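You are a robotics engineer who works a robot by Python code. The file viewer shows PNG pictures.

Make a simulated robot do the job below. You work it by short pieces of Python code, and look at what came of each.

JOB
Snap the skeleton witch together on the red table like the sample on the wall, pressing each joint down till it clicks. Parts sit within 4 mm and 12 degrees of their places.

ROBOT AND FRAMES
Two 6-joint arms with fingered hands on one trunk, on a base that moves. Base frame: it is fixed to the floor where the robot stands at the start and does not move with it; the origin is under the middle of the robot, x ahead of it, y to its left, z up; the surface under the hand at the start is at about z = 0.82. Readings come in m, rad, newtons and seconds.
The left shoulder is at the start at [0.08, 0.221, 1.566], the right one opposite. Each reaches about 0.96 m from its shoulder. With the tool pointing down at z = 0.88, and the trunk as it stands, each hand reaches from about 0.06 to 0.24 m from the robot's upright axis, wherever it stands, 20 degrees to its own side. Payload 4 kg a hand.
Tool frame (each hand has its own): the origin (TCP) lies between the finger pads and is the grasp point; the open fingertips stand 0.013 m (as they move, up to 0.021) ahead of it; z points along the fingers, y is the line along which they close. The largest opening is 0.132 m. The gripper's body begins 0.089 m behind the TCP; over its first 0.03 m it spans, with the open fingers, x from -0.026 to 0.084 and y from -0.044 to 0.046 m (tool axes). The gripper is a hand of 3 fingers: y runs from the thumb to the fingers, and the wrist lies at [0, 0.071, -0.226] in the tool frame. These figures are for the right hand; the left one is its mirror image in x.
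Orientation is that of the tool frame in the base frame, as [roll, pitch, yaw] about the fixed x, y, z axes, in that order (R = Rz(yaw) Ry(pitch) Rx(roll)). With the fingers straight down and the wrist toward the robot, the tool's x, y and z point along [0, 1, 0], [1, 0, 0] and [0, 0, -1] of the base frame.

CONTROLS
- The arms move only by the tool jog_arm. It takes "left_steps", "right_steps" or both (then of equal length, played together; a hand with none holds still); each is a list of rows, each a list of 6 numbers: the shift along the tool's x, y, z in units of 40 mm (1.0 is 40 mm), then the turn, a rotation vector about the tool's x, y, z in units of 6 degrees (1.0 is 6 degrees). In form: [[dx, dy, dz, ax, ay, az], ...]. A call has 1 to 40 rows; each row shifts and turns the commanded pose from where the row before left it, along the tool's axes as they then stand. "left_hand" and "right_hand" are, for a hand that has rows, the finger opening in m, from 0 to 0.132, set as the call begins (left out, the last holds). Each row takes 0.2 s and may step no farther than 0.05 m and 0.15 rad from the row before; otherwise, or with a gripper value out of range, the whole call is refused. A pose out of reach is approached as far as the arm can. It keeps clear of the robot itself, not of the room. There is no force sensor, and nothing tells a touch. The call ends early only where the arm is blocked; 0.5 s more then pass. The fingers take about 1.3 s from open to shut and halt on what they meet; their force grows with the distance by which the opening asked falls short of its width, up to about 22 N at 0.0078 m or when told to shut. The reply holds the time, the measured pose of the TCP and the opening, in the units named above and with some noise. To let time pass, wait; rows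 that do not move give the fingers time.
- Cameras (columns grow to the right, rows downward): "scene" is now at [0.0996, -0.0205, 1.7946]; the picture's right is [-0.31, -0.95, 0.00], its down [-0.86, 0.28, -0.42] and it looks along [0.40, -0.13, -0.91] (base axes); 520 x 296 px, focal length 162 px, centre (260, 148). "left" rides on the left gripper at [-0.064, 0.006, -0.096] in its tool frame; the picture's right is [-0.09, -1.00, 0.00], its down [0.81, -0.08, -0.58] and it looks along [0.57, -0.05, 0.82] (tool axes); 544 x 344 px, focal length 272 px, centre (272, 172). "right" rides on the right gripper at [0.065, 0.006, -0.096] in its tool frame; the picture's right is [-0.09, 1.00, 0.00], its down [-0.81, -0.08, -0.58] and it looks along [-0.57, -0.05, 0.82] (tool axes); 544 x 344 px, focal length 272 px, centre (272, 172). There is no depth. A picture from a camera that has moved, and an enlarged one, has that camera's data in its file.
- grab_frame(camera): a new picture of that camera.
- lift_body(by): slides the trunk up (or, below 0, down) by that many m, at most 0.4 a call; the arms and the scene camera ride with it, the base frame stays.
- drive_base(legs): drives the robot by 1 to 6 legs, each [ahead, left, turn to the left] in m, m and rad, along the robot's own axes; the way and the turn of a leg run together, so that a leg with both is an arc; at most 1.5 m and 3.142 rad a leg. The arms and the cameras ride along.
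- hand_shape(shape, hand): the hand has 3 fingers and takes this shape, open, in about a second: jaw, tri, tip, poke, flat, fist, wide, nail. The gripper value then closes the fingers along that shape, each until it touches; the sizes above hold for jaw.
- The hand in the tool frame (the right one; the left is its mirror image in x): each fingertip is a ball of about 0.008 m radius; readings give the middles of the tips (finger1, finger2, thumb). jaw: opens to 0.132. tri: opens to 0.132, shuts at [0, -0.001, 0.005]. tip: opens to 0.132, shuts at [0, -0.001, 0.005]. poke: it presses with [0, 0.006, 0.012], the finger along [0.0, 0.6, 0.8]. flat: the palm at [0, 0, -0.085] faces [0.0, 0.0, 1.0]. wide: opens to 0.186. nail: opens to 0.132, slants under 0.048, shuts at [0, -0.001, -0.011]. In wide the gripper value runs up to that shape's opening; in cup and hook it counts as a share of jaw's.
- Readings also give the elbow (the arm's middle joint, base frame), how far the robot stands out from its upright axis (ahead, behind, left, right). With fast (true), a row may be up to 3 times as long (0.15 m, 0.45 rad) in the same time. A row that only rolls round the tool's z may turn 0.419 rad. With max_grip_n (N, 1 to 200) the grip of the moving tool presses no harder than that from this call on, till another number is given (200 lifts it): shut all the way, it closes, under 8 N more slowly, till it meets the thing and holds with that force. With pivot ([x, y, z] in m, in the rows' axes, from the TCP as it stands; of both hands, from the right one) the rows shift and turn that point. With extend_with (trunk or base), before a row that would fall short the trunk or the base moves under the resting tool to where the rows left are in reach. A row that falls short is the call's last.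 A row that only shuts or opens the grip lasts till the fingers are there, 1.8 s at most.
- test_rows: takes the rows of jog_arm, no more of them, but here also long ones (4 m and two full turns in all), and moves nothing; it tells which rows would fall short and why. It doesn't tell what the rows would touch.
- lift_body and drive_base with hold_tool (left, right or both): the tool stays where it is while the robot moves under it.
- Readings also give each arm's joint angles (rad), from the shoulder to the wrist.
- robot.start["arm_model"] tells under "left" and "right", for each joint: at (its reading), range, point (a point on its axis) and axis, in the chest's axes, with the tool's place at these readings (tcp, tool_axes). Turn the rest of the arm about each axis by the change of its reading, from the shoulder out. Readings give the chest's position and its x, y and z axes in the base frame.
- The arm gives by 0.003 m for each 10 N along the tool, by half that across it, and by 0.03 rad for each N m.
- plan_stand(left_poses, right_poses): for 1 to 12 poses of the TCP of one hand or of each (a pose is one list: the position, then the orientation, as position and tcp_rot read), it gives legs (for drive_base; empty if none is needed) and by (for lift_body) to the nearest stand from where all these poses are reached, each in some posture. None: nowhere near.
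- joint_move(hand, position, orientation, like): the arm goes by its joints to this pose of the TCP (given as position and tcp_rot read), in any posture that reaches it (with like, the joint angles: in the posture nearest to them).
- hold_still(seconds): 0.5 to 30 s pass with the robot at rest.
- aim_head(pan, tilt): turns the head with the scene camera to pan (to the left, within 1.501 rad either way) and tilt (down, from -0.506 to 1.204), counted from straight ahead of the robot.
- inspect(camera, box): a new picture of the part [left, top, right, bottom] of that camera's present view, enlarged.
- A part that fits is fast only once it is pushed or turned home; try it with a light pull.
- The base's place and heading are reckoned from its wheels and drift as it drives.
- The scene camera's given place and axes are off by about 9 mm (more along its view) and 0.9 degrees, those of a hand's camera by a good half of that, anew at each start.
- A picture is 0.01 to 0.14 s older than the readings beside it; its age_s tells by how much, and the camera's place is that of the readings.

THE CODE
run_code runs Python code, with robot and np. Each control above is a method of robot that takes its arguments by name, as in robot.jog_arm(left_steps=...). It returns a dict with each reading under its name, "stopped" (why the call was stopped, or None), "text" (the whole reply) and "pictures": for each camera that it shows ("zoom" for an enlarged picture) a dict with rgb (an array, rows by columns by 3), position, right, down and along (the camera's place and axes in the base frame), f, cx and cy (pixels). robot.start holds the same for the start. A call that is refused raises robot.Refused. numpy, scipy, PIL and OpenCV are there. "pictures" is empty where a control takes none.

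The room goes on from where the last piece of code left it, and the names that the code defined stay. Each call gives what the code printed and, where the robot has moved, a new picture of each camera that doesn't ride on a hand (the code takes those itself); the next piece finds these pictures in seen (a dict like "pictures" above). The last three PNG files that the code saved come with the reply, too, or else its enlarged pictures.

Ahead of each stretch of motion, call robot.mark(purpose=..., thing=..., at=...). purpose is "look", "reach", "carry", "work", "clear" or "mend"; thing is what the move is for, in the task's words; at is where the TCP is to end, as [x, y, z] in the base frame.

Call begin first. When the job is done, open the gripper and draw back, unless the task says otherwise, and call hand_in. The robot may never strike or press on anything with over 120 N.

Request:
begin()

```text
The code runs in /workdir/runs/start0.
time_s: 0.0
left_position: [0.7279, 0.2213, 1.0347]
left_tcp_rot: [2.643, 0.002, 1.57]
left_opening: 0.132
left_shape: jaw
left_fingertips: [[-0.0128, 0.0739, 0.0054], [0.0123, 0.0743, 0.0056], [-0.0001, -0.075, 0.0036]]
left_joint angles: [0.0, 0.639, 0.0, 0.99, 0.0, -1.826, 0.0]
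left_elbow: [0.3315, 0.2188, 1.2867]
right_position: [0.6569, -0.1846, 1.022]
right_tcp_rot: [-3.14, -0.001, 1.57]
right_opening: 0.1319
right_shape: jaw
right_fingertips: [[0.0124, 0.0745, 0.0049], [-0.0119, 0.074, 0.0047], [-0.0001, -0.0755, 0.0046]]
right_joint angles: [-0.056, 0.922, 0.0, 0.407, 0.04, -2.023, 0.061]
right_elbow: [0.4031, -0.2007, 1.3692]
trunk travel left (down, up): [-0.818, 0.022]
robot x, y, heading: [-0.0011, -0.0014, -0.002]
stands out: [0.807, 0.29, 0.293, 0.296]
chest position: [0.0055, 0.0011, 1.5651]
chest axes: [[1.0, 0.0, -0.0039], [0.0, 1.0, -0.0001], [0.0039, 0.0001, 1.0]]
head pan, tilt: [-0.318, 1.134]
at 0 s; pictures: scene
```

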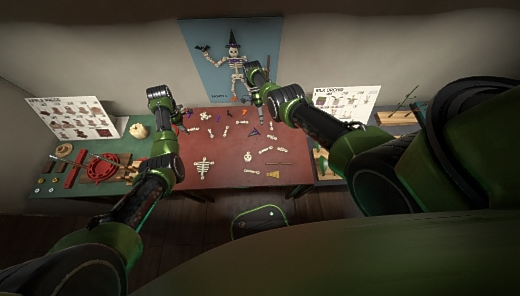

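```python
import json
print(robot.start.keys())
print(robot.start['arm_model'])
from PIL import Image
def save(p,name):
    Image.fromarray(p['rgb']).save(name)
def info(p):
    return {k:(np.round(v,4) if k!='rgb' else v.shape) for k,v in p.items()}
r=robot.inspect(camera='scene',box=[170,95,320,195]); print(r['text']); z=r['pictures']['zoom']; print(info(z)); save(z,'z1.png')
r=robot.inspect(camera='scene',box=[175,10,295,110]); z2=r['pictures']['zoom']; save(z2,'z2.png')
```

```text
dict_keys(['stopped', 'text', 'time_s', 'left_position', 'left_tcp_rot', 'left_opening', 'left_shape', 'left_fingertips', 'left_joint angles', 'left_elbow', 'right_position', 'right_tcp_rot', 'right_opening', 'right_shape', 'right_fingertips', 'right_joint angles', 'right_elbow', 'trunk travel left (down, up)', 'robot x, y, heading', 'stands out', 'chest position', 'chest axes', 'head pan, tilt', 'pictures', 'arm_model'])
{'left': {'at': [0.0, 0.63931, 0.0, 0.99047, 0.0, -1.82509, -0.00017], 'range': [[-1.8675, 1.8675], [-1.15192, 2.16421], [0.0, 0.0], [0.03491, 2.56563], [-2.86234, 2.86234], [-2.00713, 2.00713], [-3.00197, 3.00197]], 'point': [[0.0736, 0.2207, 0.1041], [0.074, 0.2207, 0.0005], [0.1414, 0.2207, -0.0896], [0.3292, 0.2207, -0.2769], [0.4408, 0.2207, -0.3079], [0.6729, 0.2207, -0.2933], [0.6596, 0.2207, -0.362]], 'axis': [[-0.0039, -0.0001, 1.0], [0.0, -1.0, -0.0001], [0.0, 0.0, 0.0], [0.0, -1.0, -0.0001], [-0.998, 0.0, -0.0626], [0.0, -1.0, -0.0002], [0.1904, -0.0002, 0.9817]], 'slides': [False, False, False, False, False, False, False], 'tcp': [0.7205, 0.2207, -0.5249], 'tool_axes': [[0.0001, 1.0, 0.0001], [0.8744, -0.0002, 0.4852], [0.4852, 0.0001, -0.8744]]}, 'right': {'at': [-0.0562, 0.92066, 0.0, 0.40736, 0.04014, -2.02301, 0.06074], 'range': [[-1.8675, 1.8675], [-1.15192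, 2.16421], [0.0, 0.0], [0.03491, 2.56563], [-2.86234, 2.86234], [-2.00713, 2.00713], [-3.00197, 3.00197]], 'point': [[0.0736, -0.221, 0.104], [0.074, -0.221, 0.0004], [0.1636, -0.2159, -0.0673], [0.3957, -0.2029, -0.1951], [0.4929, -0.1974, -0.2579], [0.7185, -0.1847, -0.3129], [0.6738, -0.1847, -0.3668]], 'axis': [[0.0039, 0.0001, -1.0], [0.0562, -0.9984, 0.0001], [0.0, 0.0, 0.0], [0.0562, -0.9984, 0.0001], [0.9701, 0.0546, -0.2365], [0.0467, -0.9982, -0.0388], [-0.6382, 0.0001, -0.7699]], 'slides': [False, False, False, False, False, False, False], 'tcp': [0.6491, -0.1847, -0.5389], 'tool_axes': [[0.0, 1.0, 0.0001], [1.0, 0.0, 0.006], [0.006, 0.0001, -1.0]]}}
2.96 times; it has an f, cx and cy of its own
{'position': array([ 0.0996, -0.0205,  1.7946]), 'right': array([-0.3117, -0.9502,  0.0013]), 'down': array([-0.8631,  0.2825, -0.4185]), 'along': array([ 0.3973, -0.1316, -0.9082]), 'f': np.float64(478.3), 'cx': np.float64(304.4), 'cy': np.float64(156.9), 'age_s': np.float64(0.037), 'rgb': (296, 520, 3)}
at 0 s; pictures: z1.png, z2.png
```

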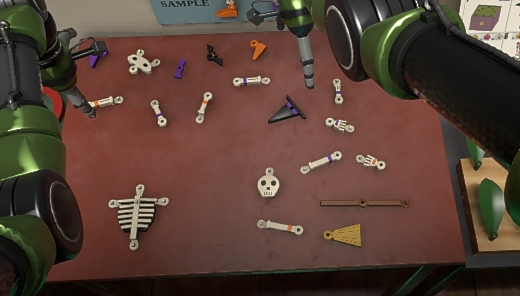

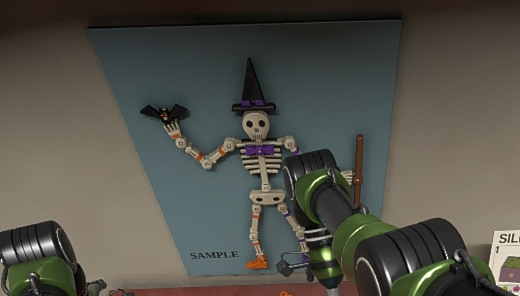

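```python
import cv2
def savez(p,name,k=2):
    im=Image.fromarray(p['rgb']); im=im.resize((im.width*k,im.height*k),Image.LANCZOS); im.save(name)
L0=robot.grab_frame(camera='left')['pictures']['left']; savez(L0,'l.png')
R0=robot.grab_frame(camera='right')['pictures']['right']; savez(R0,'r.png')
print(info(L0)); print(info(R0))
r=robot.inspect(camera='scene',box=[185,20,275,110]); z2=r['pictures']['zoom']; savez(z2,'z2.png',3); print(r['text'])
```

```text
{'position': array([0.688 , 0.1569, 1.1223]), 'right': array([-0.8741, -0.0935, -0.4767]), 'down': array([-0.3421,  0.8153,  0.4672]), 'along': array([ 0.345 ,  0.5715, -0.7446]), 'f': np.float64(271.5), 'cx': np.float64(272.0), 'cy': np.float64(172.0), 'age_s': np.float64(0.037), 'rgb': (344, 544, 3)}
{'position': array([ 0.6638, -0.119 ,  1.118 ]), 'right': array([ 9.957e-01, -9.290e-02, -4.000e-04]), 'down': array([-0.0757, -0.8147,  0.5748]), 'along': array([-0.0538, -0.5723, -0.8182]), 'f': np.float64(271.5), 'cx': np.float64(272.0), 'cy': np.float64(172.0), 'age_s': np.float64(0.052), 'rgb': (344, 544, 3)}
3.29 times; it has an f, cx and cy of its own
at 0 s; pictures: l.png, r.png, z2.png
```

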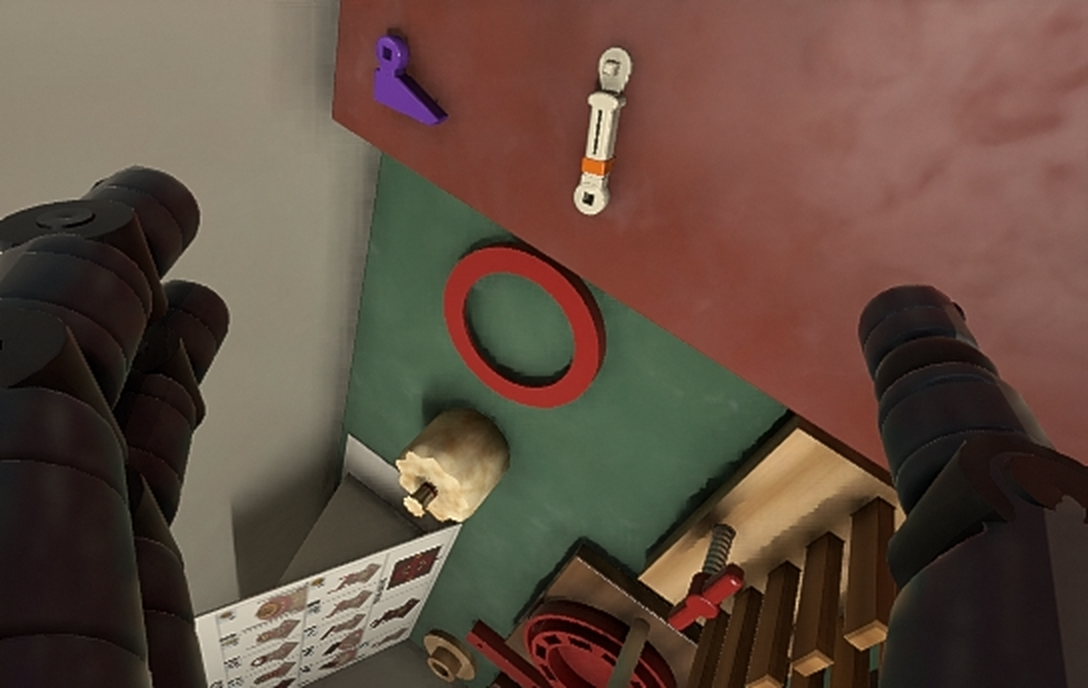

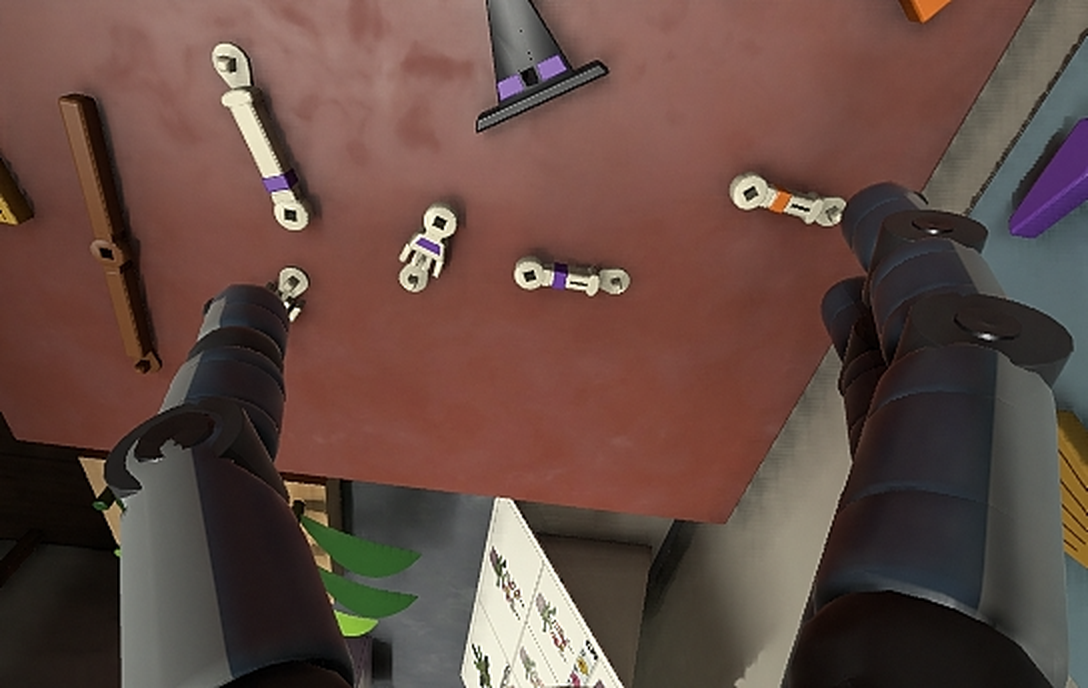

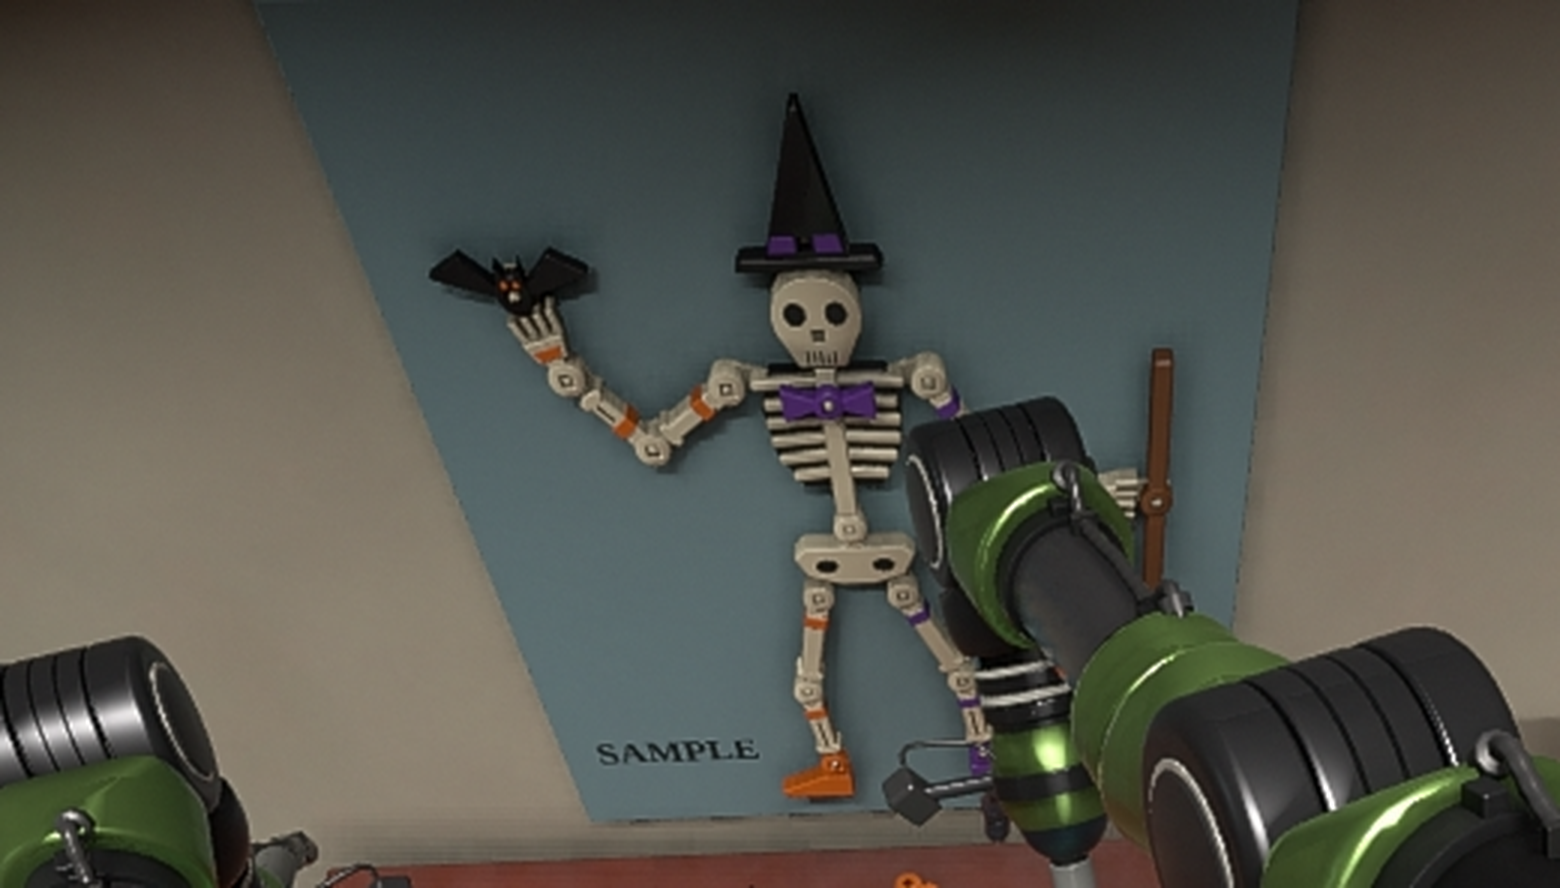

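```python
from scipy.spatial.transform import Rotation as Rot
def proj(p,X):
    X=np.asarray(X,float); d=X-np.array(p['position'])
    zc=d@np.array(p['along'])
    return np.stack([p['cx']+p['f']*(d@np.array(p['right']))/zc, p['cy']+p['f']*(d@np.array(p['down']))/zc],-1)
def ray(p,u,v):
    d=np.array(p['along'])+np.array(p['right'])*(u-p['cx'])/p['f']+np.array(p['down'])*(v-p['cy'])/p['f']
    return np.array(p['position']),d/np.linalg.norm(d)
def onz(p,u,v,z):
    o,d=ray(p,u,v); return o+d*(z-o[2])/d[2]
def tiles(cam,box,zoom=6):
    W,H=(520,296) if cam=='scene' else (544,344)
    w,h=W/zoom,H/zoom
    out=[]
    nx=max(1,int(np.ceil((box[2]-box[0]-w)/(w*0.9)))+1); ny=max(1,int(np.ceil((box[3]-box[1]-h)/(h*0.9)))+1)
    for y in np.linspace(box[1],max(box[1],box[3]-h),ny):
        for x in np.linspace(box[0],max(box[0],box[2]-w),nx):
            b=[int(round(x)),int(round(y)),int(round(x+w)),int(round(y+h))]
            b[2]=min(b[2],W); b[3]=min(b[3],H)
            out.append(robot.inspect(camera=cam,box=b)['pictures']['zoom'])
    return out
def rect(pics,origin,eu,ev,W,H,res):
    # image pixel (i,j)-> origin+eu*i*res+ev*j*res
    jj,ii=np.mgrid[0:H,0:W]
    X=np.array(origin)+ii[...,None]*res*np.array(eu)+jj[...,None]*res*np.array(ev)
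    acc=np.zeros((H,W,3)); wt=np.zeros((H,W))
    for p in pics:
        uv=proj(p,X).astype(np.float32)
        h,w=p['rgb'].shape[:2]
        im=cv2.remap(p['rgb'],uv[...,0]-0.5,uv[...,1]-0.5,cv2.INTER_CUBIC)
        valid=(p['rgb'].sum(2)>0).astype(np.uint8)
        m=np.minimum(np.minimum(uv[...,0],w-uv[...,0]),np.minimum(uv[...,1],h-uv[...,1]))
        m=np.clip(m-1,0,None)*(((X-np.array(p['position']))@np.array(p['along']))>0)
        acc+=im*m[...,None]; wt+=m
    return (acc/np.maximum(wt,1e-6)[...,None]).astype(np.uint8)
r=robot.inspect(camera='scene',box=[200,110,287,159]); print(r['text'], info(r['pictures']['zoom']))
T0=tiles('scene',[165,95,325,195]); print(len(T0))
top=rect(T0,[0.95,0.45,0.82],[0,-1,0],[-1,0,0],1500,1200,0.0007)
Image.fromarray(top).save('top.png')
```

```text
5.98 times; it has an f, cx and cy of its own {'position': array([ 0.0996, -0.0205,  1.7946]), 'right': array([-0.3117, -0.9502,  0.0013]), 'down': array([-0.8631,  0.2825, -0.4185]), 'along': array([ 0.3973, -0.1316, -0.9082]), 'f': np.float64(965.8), 'cx': np.float64(358.6), 'cy': np.float64(228.7), 'age_s': np.float64(0.037), 'rgb': (296, 520, 3)}
6
at 0 s; pictures: top.png
```

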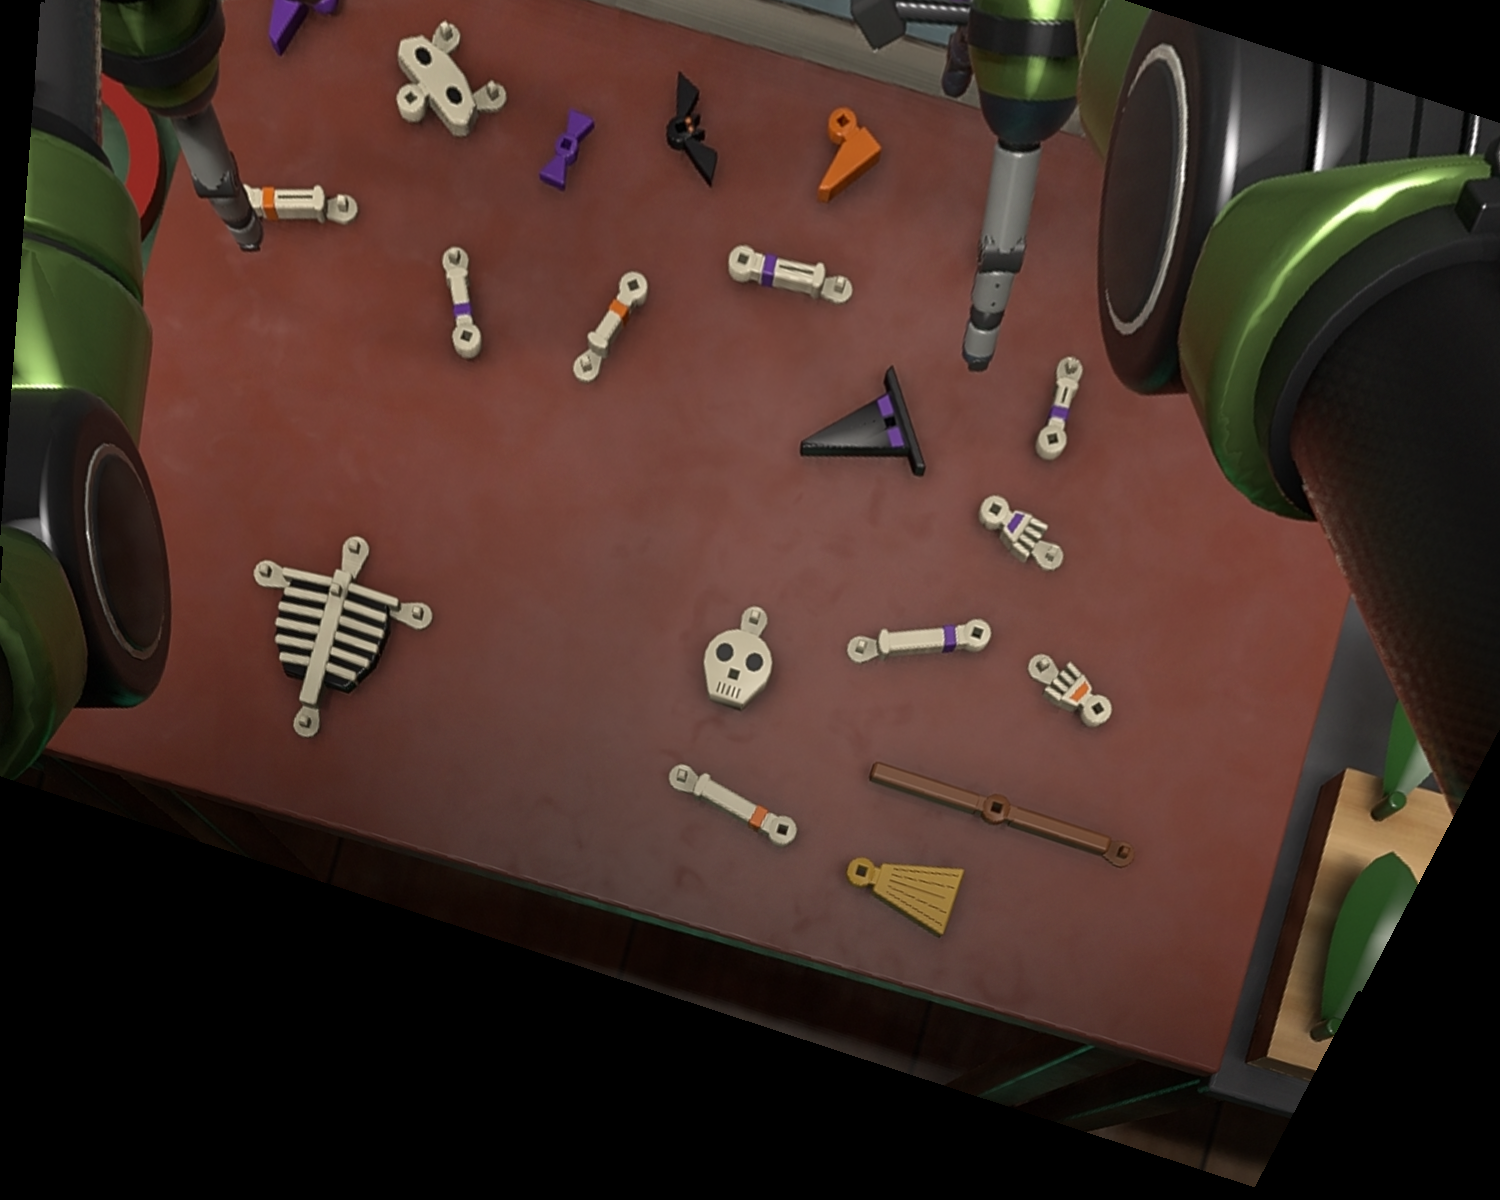

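```python
a=robot.inspect(camera='left',box=[240,15,390,110])['pictures']['zoom']; savez(a,'a.png',2)
b=robot.inspect(camera='right',box=[190,90,325,175])['pictures']['zoom']; savez(b,'b.png',2)
c=robot.inspect(camera='right',box=[20,10,200,124])['pictures']['zoom']; savez(c,'c.png',2)
```

```text
at 0 s; pictures: a.png, b.png, c.png
```

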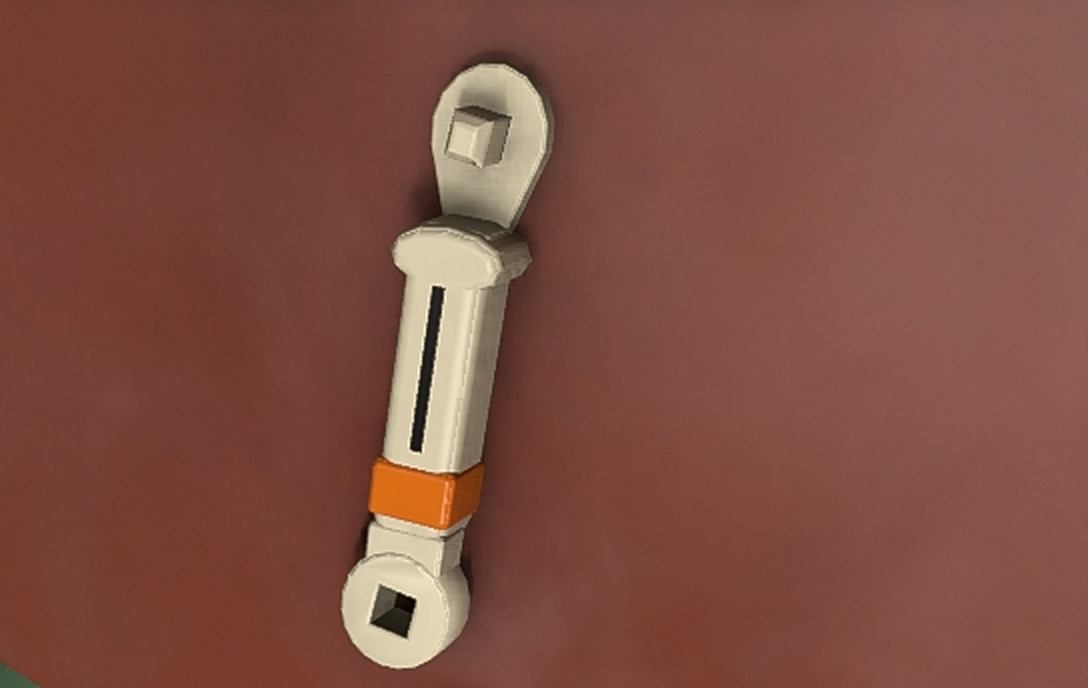

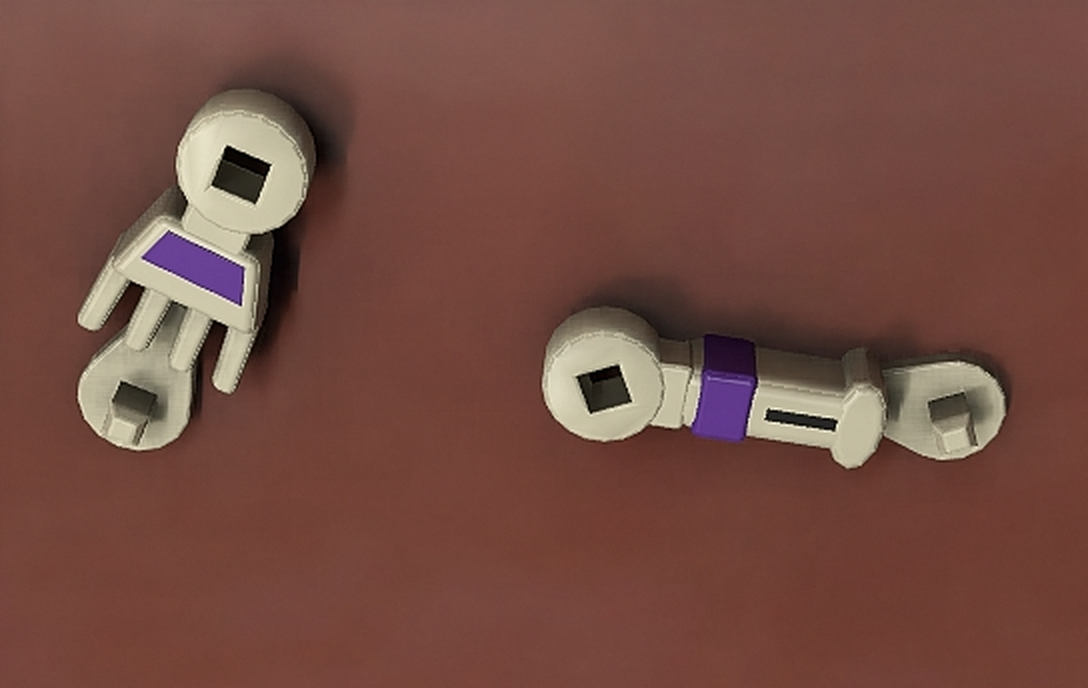

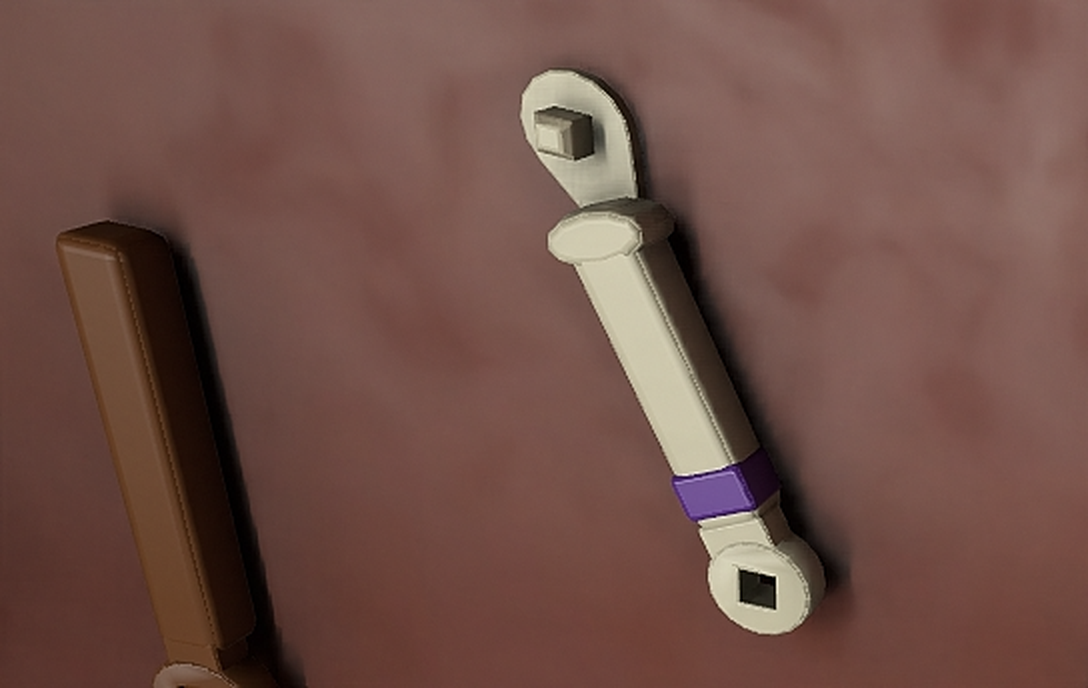

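```python
th=np.radians(-15.45)
EA=np.array([np.cos(th),np.sin(th),0]); EL=np.array([-np.sin(th),np.cos(th),0]); EZ=np.array([0,0,1.])
S0=tiles('scene',[178,15,290,110]); print(len(S0))
w=rect(S0,EA*0.90+EL*0.50+EZ*1.60,-EL,-EZ,1300,1300,0.0006)
Image.fromarray(w).save('wall.png')
T1=tiles('scene',[150,85,330,200]); print(len(T1))
top=rect(T1,EA*0.97+EL*0.62+EZ*0.82,-EL,-EA,1500,1050,0.0007)
Image.fromarray(top).save('top.png')
```

```text
6
9
at 0 s; pictures: wall.png, top.png
```

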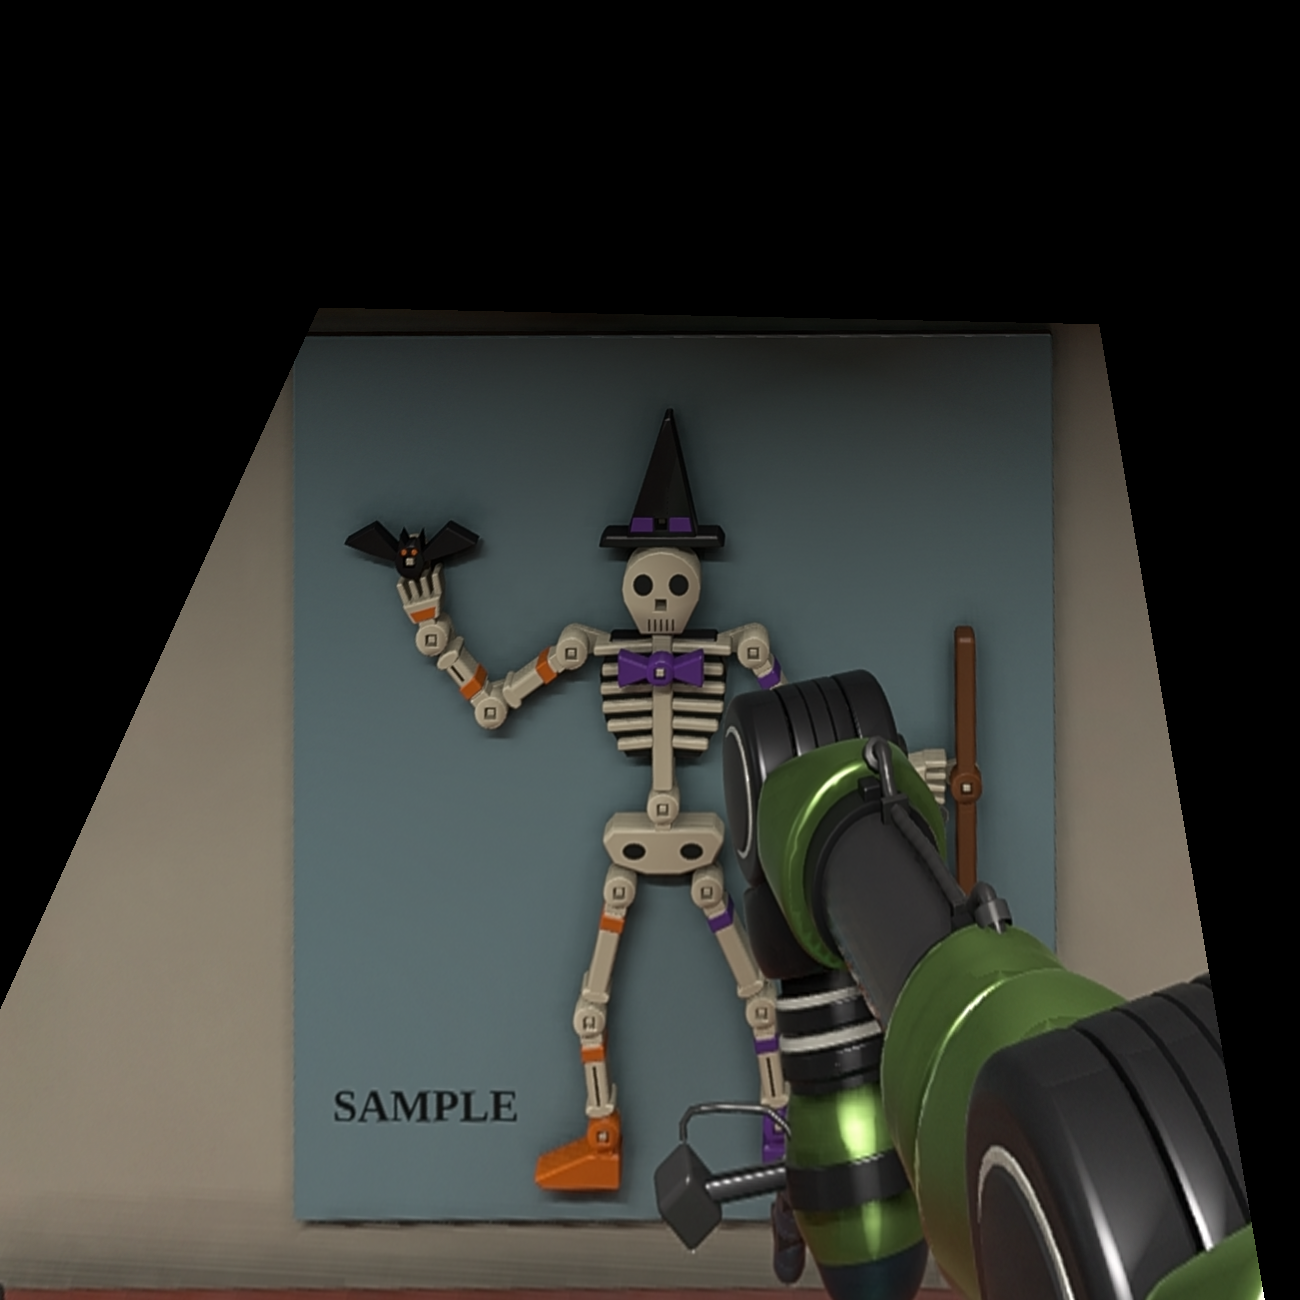

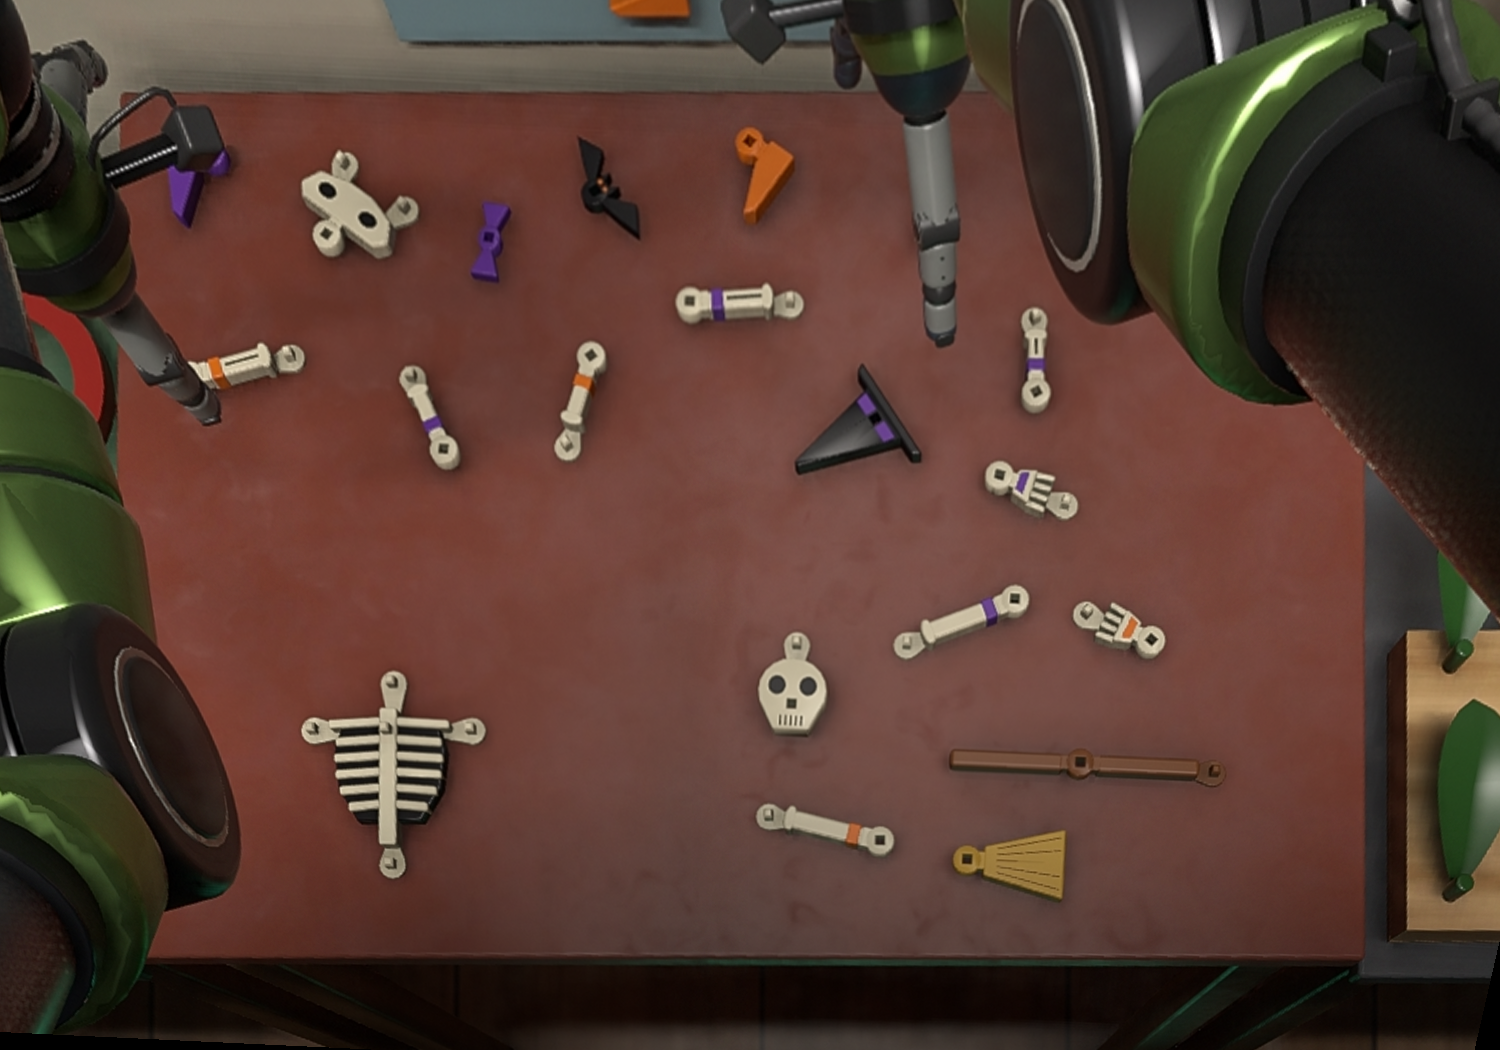

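```python
a=robot.inspect(camera='scene',box=[150,160,350,274])['pictures']['zoom']
im=(np.clip((a['rgb']/255.)**0.55,0,1)*255).astype(np.uint8)
Image.fromarray(im).resize((1560,888),Image.LANCZOS).save('a.png')
s=robot.grab_frame(camera='scene')['pictures']['scene']
im=(np.clip((s['rgb']/255.)**0.6,0,1)*255).astype(np.uint8)
Image.fromarray(im).resize((1560,888),Image.LANCZOS).save('b.png')
print([m for m in dir(robot) if not m.startswith('_')])
```

```text
['Refused', 'start']
at 0 s; pictures: a.png, b.png
```

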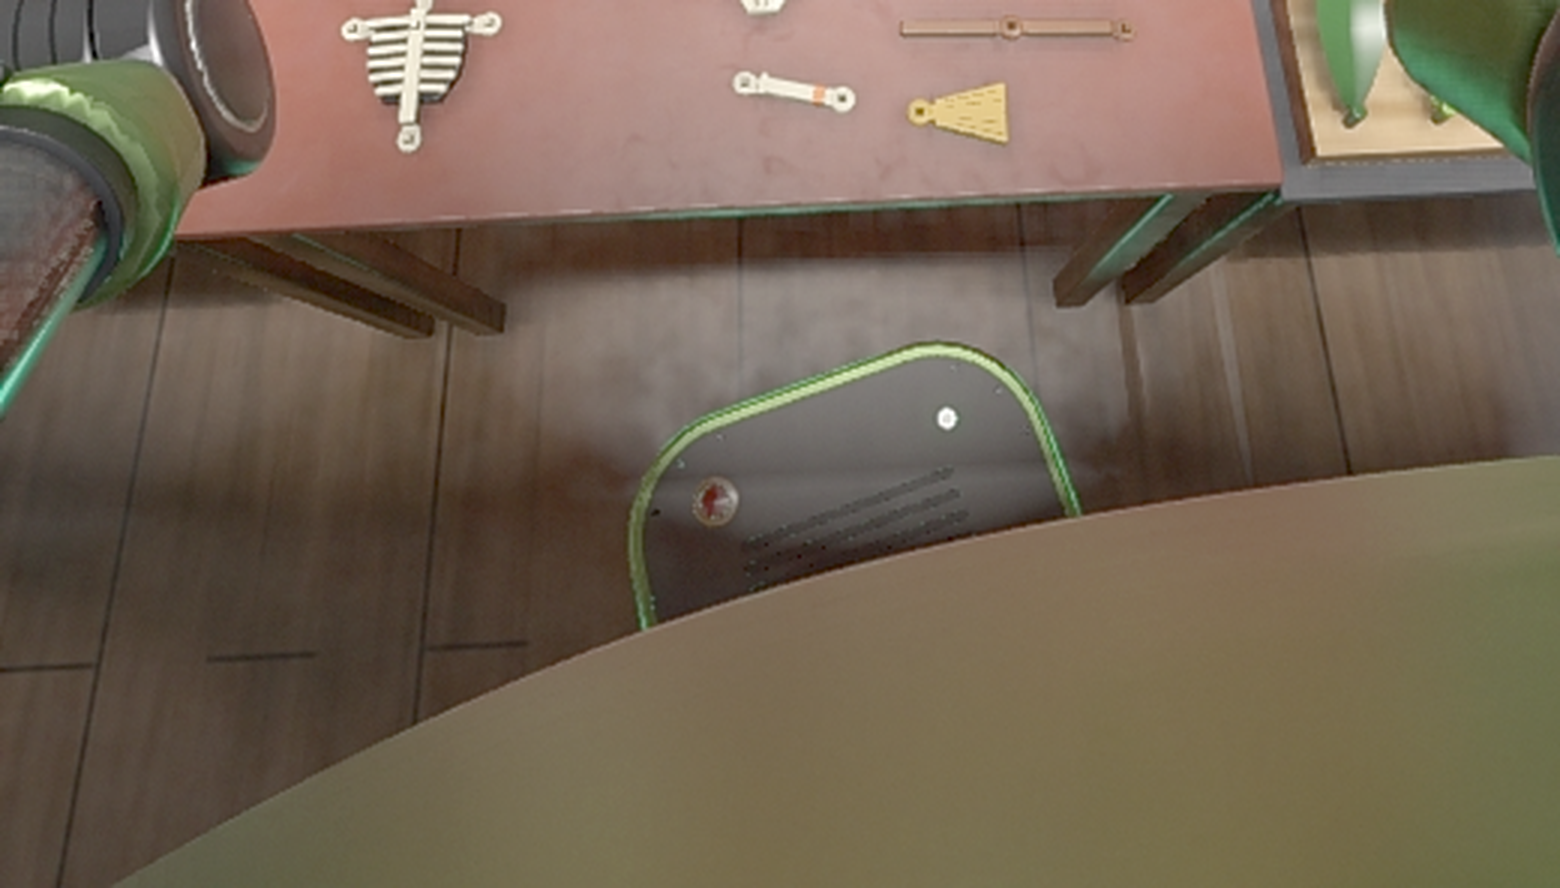

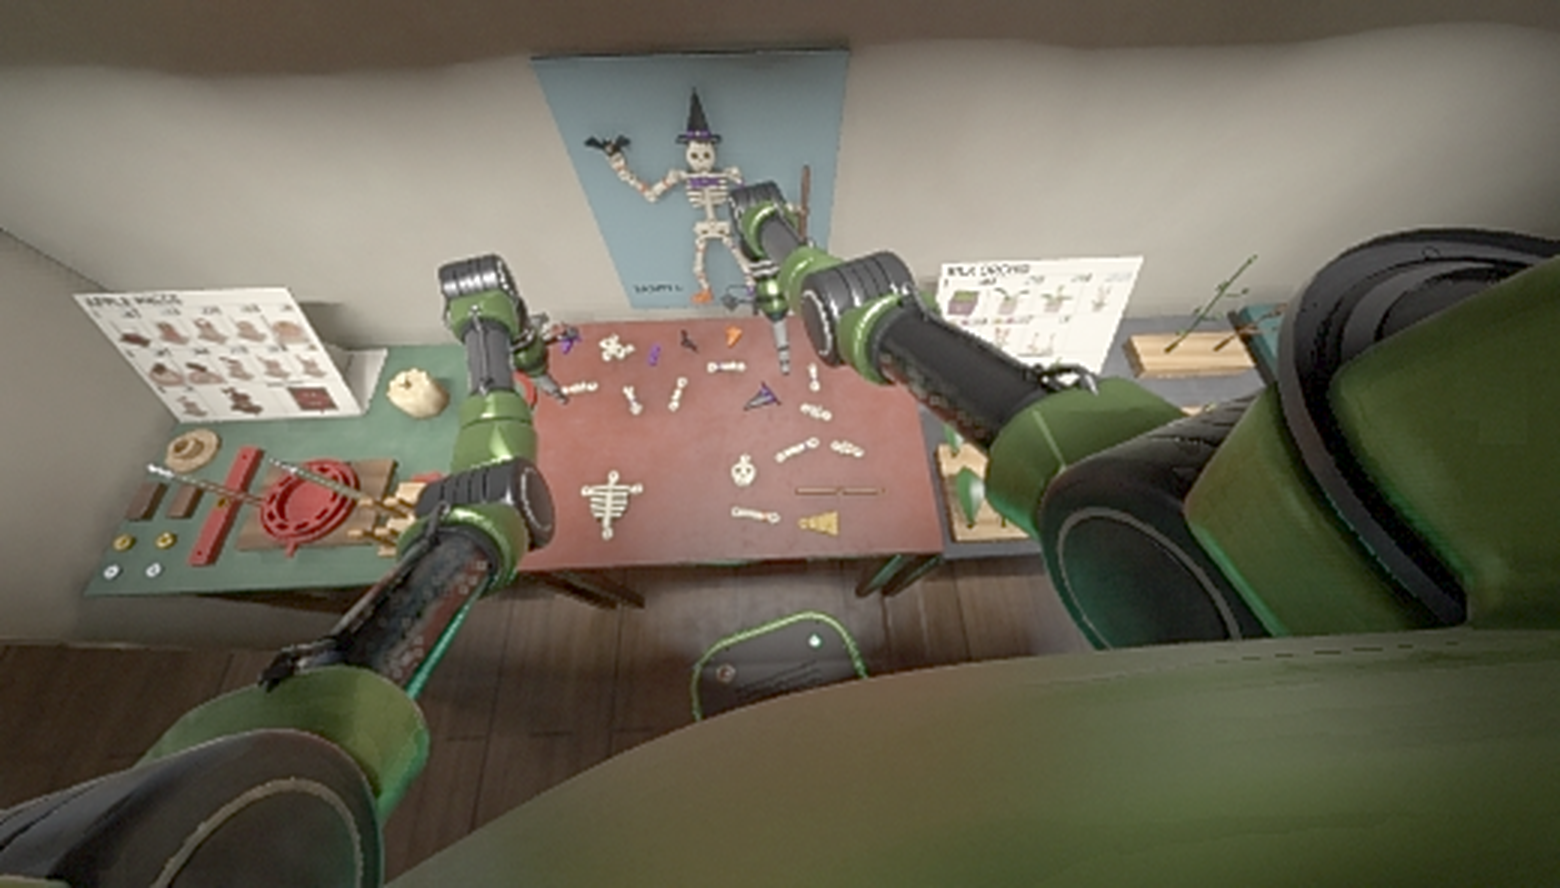

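```python
def AL(X): return np.round([X@EA,X@EL,X[2]],3)
for nm,(u,v),z in [('legL',(503,333),0),('legR',(1058,306),0),('basefront',(820,380),0.25),('baseL',(632,540),0.25),('baseR',(1070,490),0.25)]:
    X=onz(a,u/3,v/3,z); print(nm,np.round(X,3),AL(X))
AM=robot.start['arm_model']
def fk(side,q):
    m=AM[side]; R=np.eye(3); t=np.zeros(3); pts=[]; axs=[]
    for i in range(7):
        ax=np.array(m['axis'][i],float); pt=np.array(m['point'][i],float)
        pts.append(R@pt+t); 
        if np.linalg.norm(ax)<0.5: axs.append(np.zeros(3)); continue
        ax/=np.linalg.norm(ax); axs.append(R@ax)
        Ri=Rot.from_rotvec(ax*(q[i]-m['at'][i])).as_matrix(); ti=pt-Ri@pt
        t=R@ti+t; R=R@Ri
    T=np.array(m['tool_axes']).T; U,_,V=np.linalg.svd(T); T=U@V
    return R@np.array(m['tcp'])+t, R@T, np.array(pts), np.array(axs)
def ik(side,p,R,q0,it=40):
    q=np.array(q0,float); rg=np.array(AM[side]['range'])
    for k in range(it):
        P,RR,pts,axs=fk(side,q)
        e=np.r_[p-P,0.3*Rot.from_matrix(R@RR.T).as_rotvec()]
        if np.linalg.norm(e)<1e-4: break
        J=np.r_[np.cross(axs,P-pts).T,0.3*axs.T]
        dq=J.T@np.linalg.solve(J@J.T+1e-4*np.eye(6),e)
        n=np.abs(dq).max()
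        if n>0.4: dq*=0.4/n
        q=np.clip(q+dq,rg[:,0],rg[:,1])
    return q,np.linalg.norm(e)
def Rdown(psi):
    # psi: heading of the tool x axis in base frame; z straight down
    x=np.array([np.cos(psi),np.sin(psi),0]); z=np.array([0,0,-1.]); return np.c_[x,np.cross(z,x),z]
for s_ in ['left','right']:
    P,R,pts,axs=fk(s_,AM[s_]['at']); print(np.linalg.norm(pts[3]-pts[1]),np.linalg.norm(pts[5]-pts[3]),np.linalg.norm(pts[5]-pts[1]))
    for q4 in [0.035,0.1,0.2,0.3,0.4]:
        q=np.array(AM[s_]['at']); q[3]=q4; P,R,pts,axs=fk(s_,q); print(q4,np.linalg.norm(pts[5]-pts[1]))
```

```text
legL [0.429 0.376 0.   ] [0.313 0.477 0.   ]
legR [ 0.227 -0.353  0.   ] [ 0.313 -0.28   0.   ]
basefront [ 0.218 -0.016  0.25 ] [0.215 0.043 0.25 ]
baseL [0.126 0.23  0.25 ] [0.06  0.255 0.25 ]
baseR [ 0.022 -0.246  0.25 ] [ 0.087 -0.231  0.25 ]
0.3769320893742001 0.3440910489972095 0.6670829408701741
0.035 0.7182359795889753
0.1 0.7199133952829576
0.2 0.7210120693136184
0.3 0.7203123299929229
0.4 0.7178159372369671
0.3768802860325809 0.34410451900549055 0.7175338528599191
0.035 0.7181881818434185
0.1 0.7198690539027758
0.2 0.7209731235104266
0.3 0.7202788624684983
0.4 0.7177880168726238
at 0 s; pictures: none, as the robot has not moved
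```

```python
import time
def unit(v): v=np.array(v,float); return v/np.linalg.norm(v)
def rv(ax,a): return Rot.from_rotvec(unit(ax)*a).as_matrix()
Z0={}
for s_ in ['left','right']:
    P,R,pts,axs=fk(s_,np.zeros(7)); Z0[s_]=(P,R,pts,axs)
    print(s_,np.round(P,3),np.round(R,3),np.round(pts,3),np.round(axs,3),sep='\n')
r1=[robot.grab_frame(camera='right') for i in range(4)]
for r in r1: print(r['text']); print(r['pictures']['right']['position'],r['pictures']['right']['along'])
print(r.keys())
```

```text
left
[ 0.168  0.221 -0.934]
[[ 0.     0.764  0.646]
 [ 1.    -0.     0.   ]
 [ 0.     0.646 -0.764]]
[[ 0.074  0.221  0.104]
 [ 0.074  0.221  0.   ]
 [ 0.074  0.221 -0.112]
 [ 0.113  0.221 -0.374]
 [ 0.076  0.221 -0.484]
 [ 0.077  0.221 -0.717]
 [ 0.077  0.221 -0.786]]
[[-0.004 -0.     1.   ]
 [ 0.    -1.    -0.   ]
 [ 0.     0.     0.   ]
 [-0.    -1.    -0.   ]
 [-0.004 -0.     1.   ]
 [-0.    -1.    -0.   ]
 [-0.004 -0.     1.   ]]
right
[ 0.168 -0.221 -0.934]
[[-0.     0.763  0.646]
 [ 1.     0.     0.   ]
 [ 0.     0.646 -0.763]]
[[ 0.074 -0.221  0.104]
 [ 0.074 -0.221  0.   ]
 [ 0.074 -0.221 -0.112]
 [ 0.113 -0.221 -0.374]
 [ 0.076 -0.221 -0.484]
 [ 0.077 -0.221 -0.717]
 [ 0.077 -0.221 -0.787]]
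[[ 0.004  0.    -1.   ]
 [ 0.    -1.    -0.   ]
 [ 0.     0.     0.   ]
 [ 0.    -1.    -0.   ]
 [ 0.004  0.    -1.   ]
 [ 0.    -1.    -0.   ]
 [ 0.004  0.    -1.   ]]
taken
[ 0.6638 -0.119   1.118 ] [-0.0538 -0.5723 -0.8182]
taken
[ 0.6638 -0.119   1.118 ] [-0.0538 -0.5723 -0.8182]
taken
[ 0.6638 -0.119   1.118 ] [-0.0538 -0.5723 -0.8182]
taken
[ 0.6638 -0.119   1.118 ] [-0.0538 -0.5723 -0.8182]
dict_keys(['stopped', 'text', 'taken', 'pictures'])
at 0 s; pictures: none, as the robot has not moved
```

```python
RT0=np.array([[0,0.7635,0.6458],[1,0,0],[0,0.6458,-0.7635]]); U,_,V=np.linalg.svd(RT0); RT0=U@V
WOFF=np.array([0,0.071,-0.226])
L1=0.3769; L2=0.3441; A1=np.arctan2(0.039,0.3745); A2=np.arctan2(-0.036,0.343)
def Rz(a): c,s=np.cos(a),np.sin(a); return np.array([[c,-s,0],[s,c,0],[0,0,1.]])
def Ry(a): c,s=np.cos(a),np.sin(a); return np.array([[c,0,s],[0,1,0],[-s,0,c]])
def aik(side,p,R,base):
    # base=(x,y,heading,chest z); returns q, margin
    B=Rz(base[2]); W=B.T@(p+R@WOFF-np.array([base[0],base[1],base[3]]))-np.array([0.0055+0.074,0.221 if side=='left' else -0.221,0])
    Rl=B.T@R
    q1=np.arctan2(W[1],W[0]); r=np.hypot(W[0],W[1]); d=np.hypot(r,W[2])
    if d>0.715: return None,-(d-0.715)*5-0.01
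    c=(d*d-L1*L1-L2*L2)/(2*L1*L2); e=np.arccos(np.clip(c,-1,1))
    ang=np.arctan2(r,-W[2]); b=np.arctan2(L2*np.sin(e),L1+L2*np.cos(e))
    q2=ang-b-A1; q4=e+A1-A2
    Ra=Rz(q1)@Ry(-(q2+q4)); M=Ra.T@Rl@RT0.T
    # M=Rz(q5)Ry(-q6)Rz(q7)
    be=np.arccos(np.clip(M[2,2],-1,1)); q5=np.arctan2(M[1,2],M[0,2]); q7=np.arctan2(M[2,1],-M[2,0]); q6=-be
    q=np.array([q1 if side=='left' else -q1,q2,0,q4,q5 if side=='left' else -q5,q6,q7 if side=='left' else -q7])
    rg=np.array(AM[side]['range']); m=np.minimum(q-rg[:,0],rg[:,1]-q); m[2]=9
    return q,min(m.min(),(0.72-d)*10)
def rpyR(r): return Rot.from_euler('xyz',r).as_matrix()
st=robot.start
for s_ in ['left','right']:
    print(aik(s_,np.array(st[s_+'_position']),rpyR(st[s_+'_tcp_rot']),(0,0,0,1.5651)),st[s_+'_joint angles'])
def TP(px,py,z=0.82): return EA*(0.97-0.0007*py)+EL*(0.62-0.0007*px)+EZ*z
def basepose(a0,l0,cz): 
    b=EA*a0+EL*l0; return (b[0],b[1],th,cz)
def yawline(side,p,base):
    s=''
    for d in range(-180,180,10):
        q,m=aik(side,p,Rdown(th-np.pi/2+np.radians(d)),base)
        s+='#' if m>0.08 else ('+' if m>0 else '.')
    return s
# d: heading of tool x in the table picture (0=right, 90=far)
for cz in [1.22,1.30,1.38]:
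    base=basepose(0.10,0.12,cz); print('cz',cz)
    for nm,(px,py) in dict(pfoot=(205,180),pelvis=(350,210),ofoot=(765,175),rib=(390,770),mid=(600,600),brush=(1010,860),ofore=(1200,200),ohand=(1120,625)).items():
        print(nm.ljust(7),yawline('left',TP(px,py,0.835),base),yawline('right',TP(px,py,0.835),base))
X=onz(R0,750/2,190/2,0.834); print(AL(X),X); X=onz(R0,832/2,212/2,0.83); print(AL(X),X)
X=onz(R0,528/2,274/2,0.834); print(AL(X),X, AL(onz(T1[0],*proj(T1[0],TP(1036,391)),0.834)))
```

```text
(array([ 1.32951202e-03,  6.55546087e-01,  0.00000000e+00,  9.48290775e-01,
        1.57293538e-03, -1.80732285e+00, -2.11756291e-03]), np.float64(0.19980715471675103)) [0.0, 0.639, 0.0, 0.99, 0.0, -1.826, 0.0]
(None, np.float64(-0.05030748566572484)) [-0.056, 0.922, 0.0, 0.407, 0.04, -2.023, 0.061]
cz 1.22
pfoot   .........+########+.+#########...... ....................................
pelvis  ........+#########..#########+...... ....................................
ofoot   .........######+.######+............ ...........########..########.......
rib     .................................... ................+######+.+######+...
mid     ..........+####..+####+............. ...............+#####+.+#####+......
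brush   ....+#####+..######+................ ....................................
ofore   .................................... ......##########+.+##########.......
ohand   ...+########..########+............. ...........+####+.+####+............
cz 1.3
pfoot   ...........+#######.+#######........ ....................................
pelvis  ........##########.+##########...... ....................................
ofoot   ...........+###+.####+.............. .............######..######.........
rib     ...........######+.++#####+......... ...............+#######+.+#######+..
mid     ........+######+.+######+........... .............+#######+.+#######+....
brush   ...########..#######+............... ...........++++........++++.........
ofore   .................................... ........########+.#########.........
ohand   ++##########..##########++.......... .........+######+.+######+..........
cz 1.38
pfoot   ..............#####.#####........... ....................................
pelvis  ..........+#######.+#######......... ....................................
ofoot   .................................... ................+##+.###............
rib     .........+########.#########........ .............+##########.+#########+
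mid     ......+########+.#########+......... ...........+#########+.##########...
brush   .+#########..#########+............. .........+########++########........
ofore   .................................... ...........######.######............
ohand   ..+#########..#########+............ .......+#########.#########.........
[ 0.797 -0.016  0.834] [ 0.76375913 -0.22795206  0.834     ]
[ 0.848 -0.021  0.83 ] [ 0.81189904 -0.24630361  0.83      ]
[ 0.688 -0.087  0.834] [ 0.64044424 -0.26685418  0.834     ] [ 0.688 -0.104  0.834]
at 0 s; pictures: none, as the robot has not moved
```

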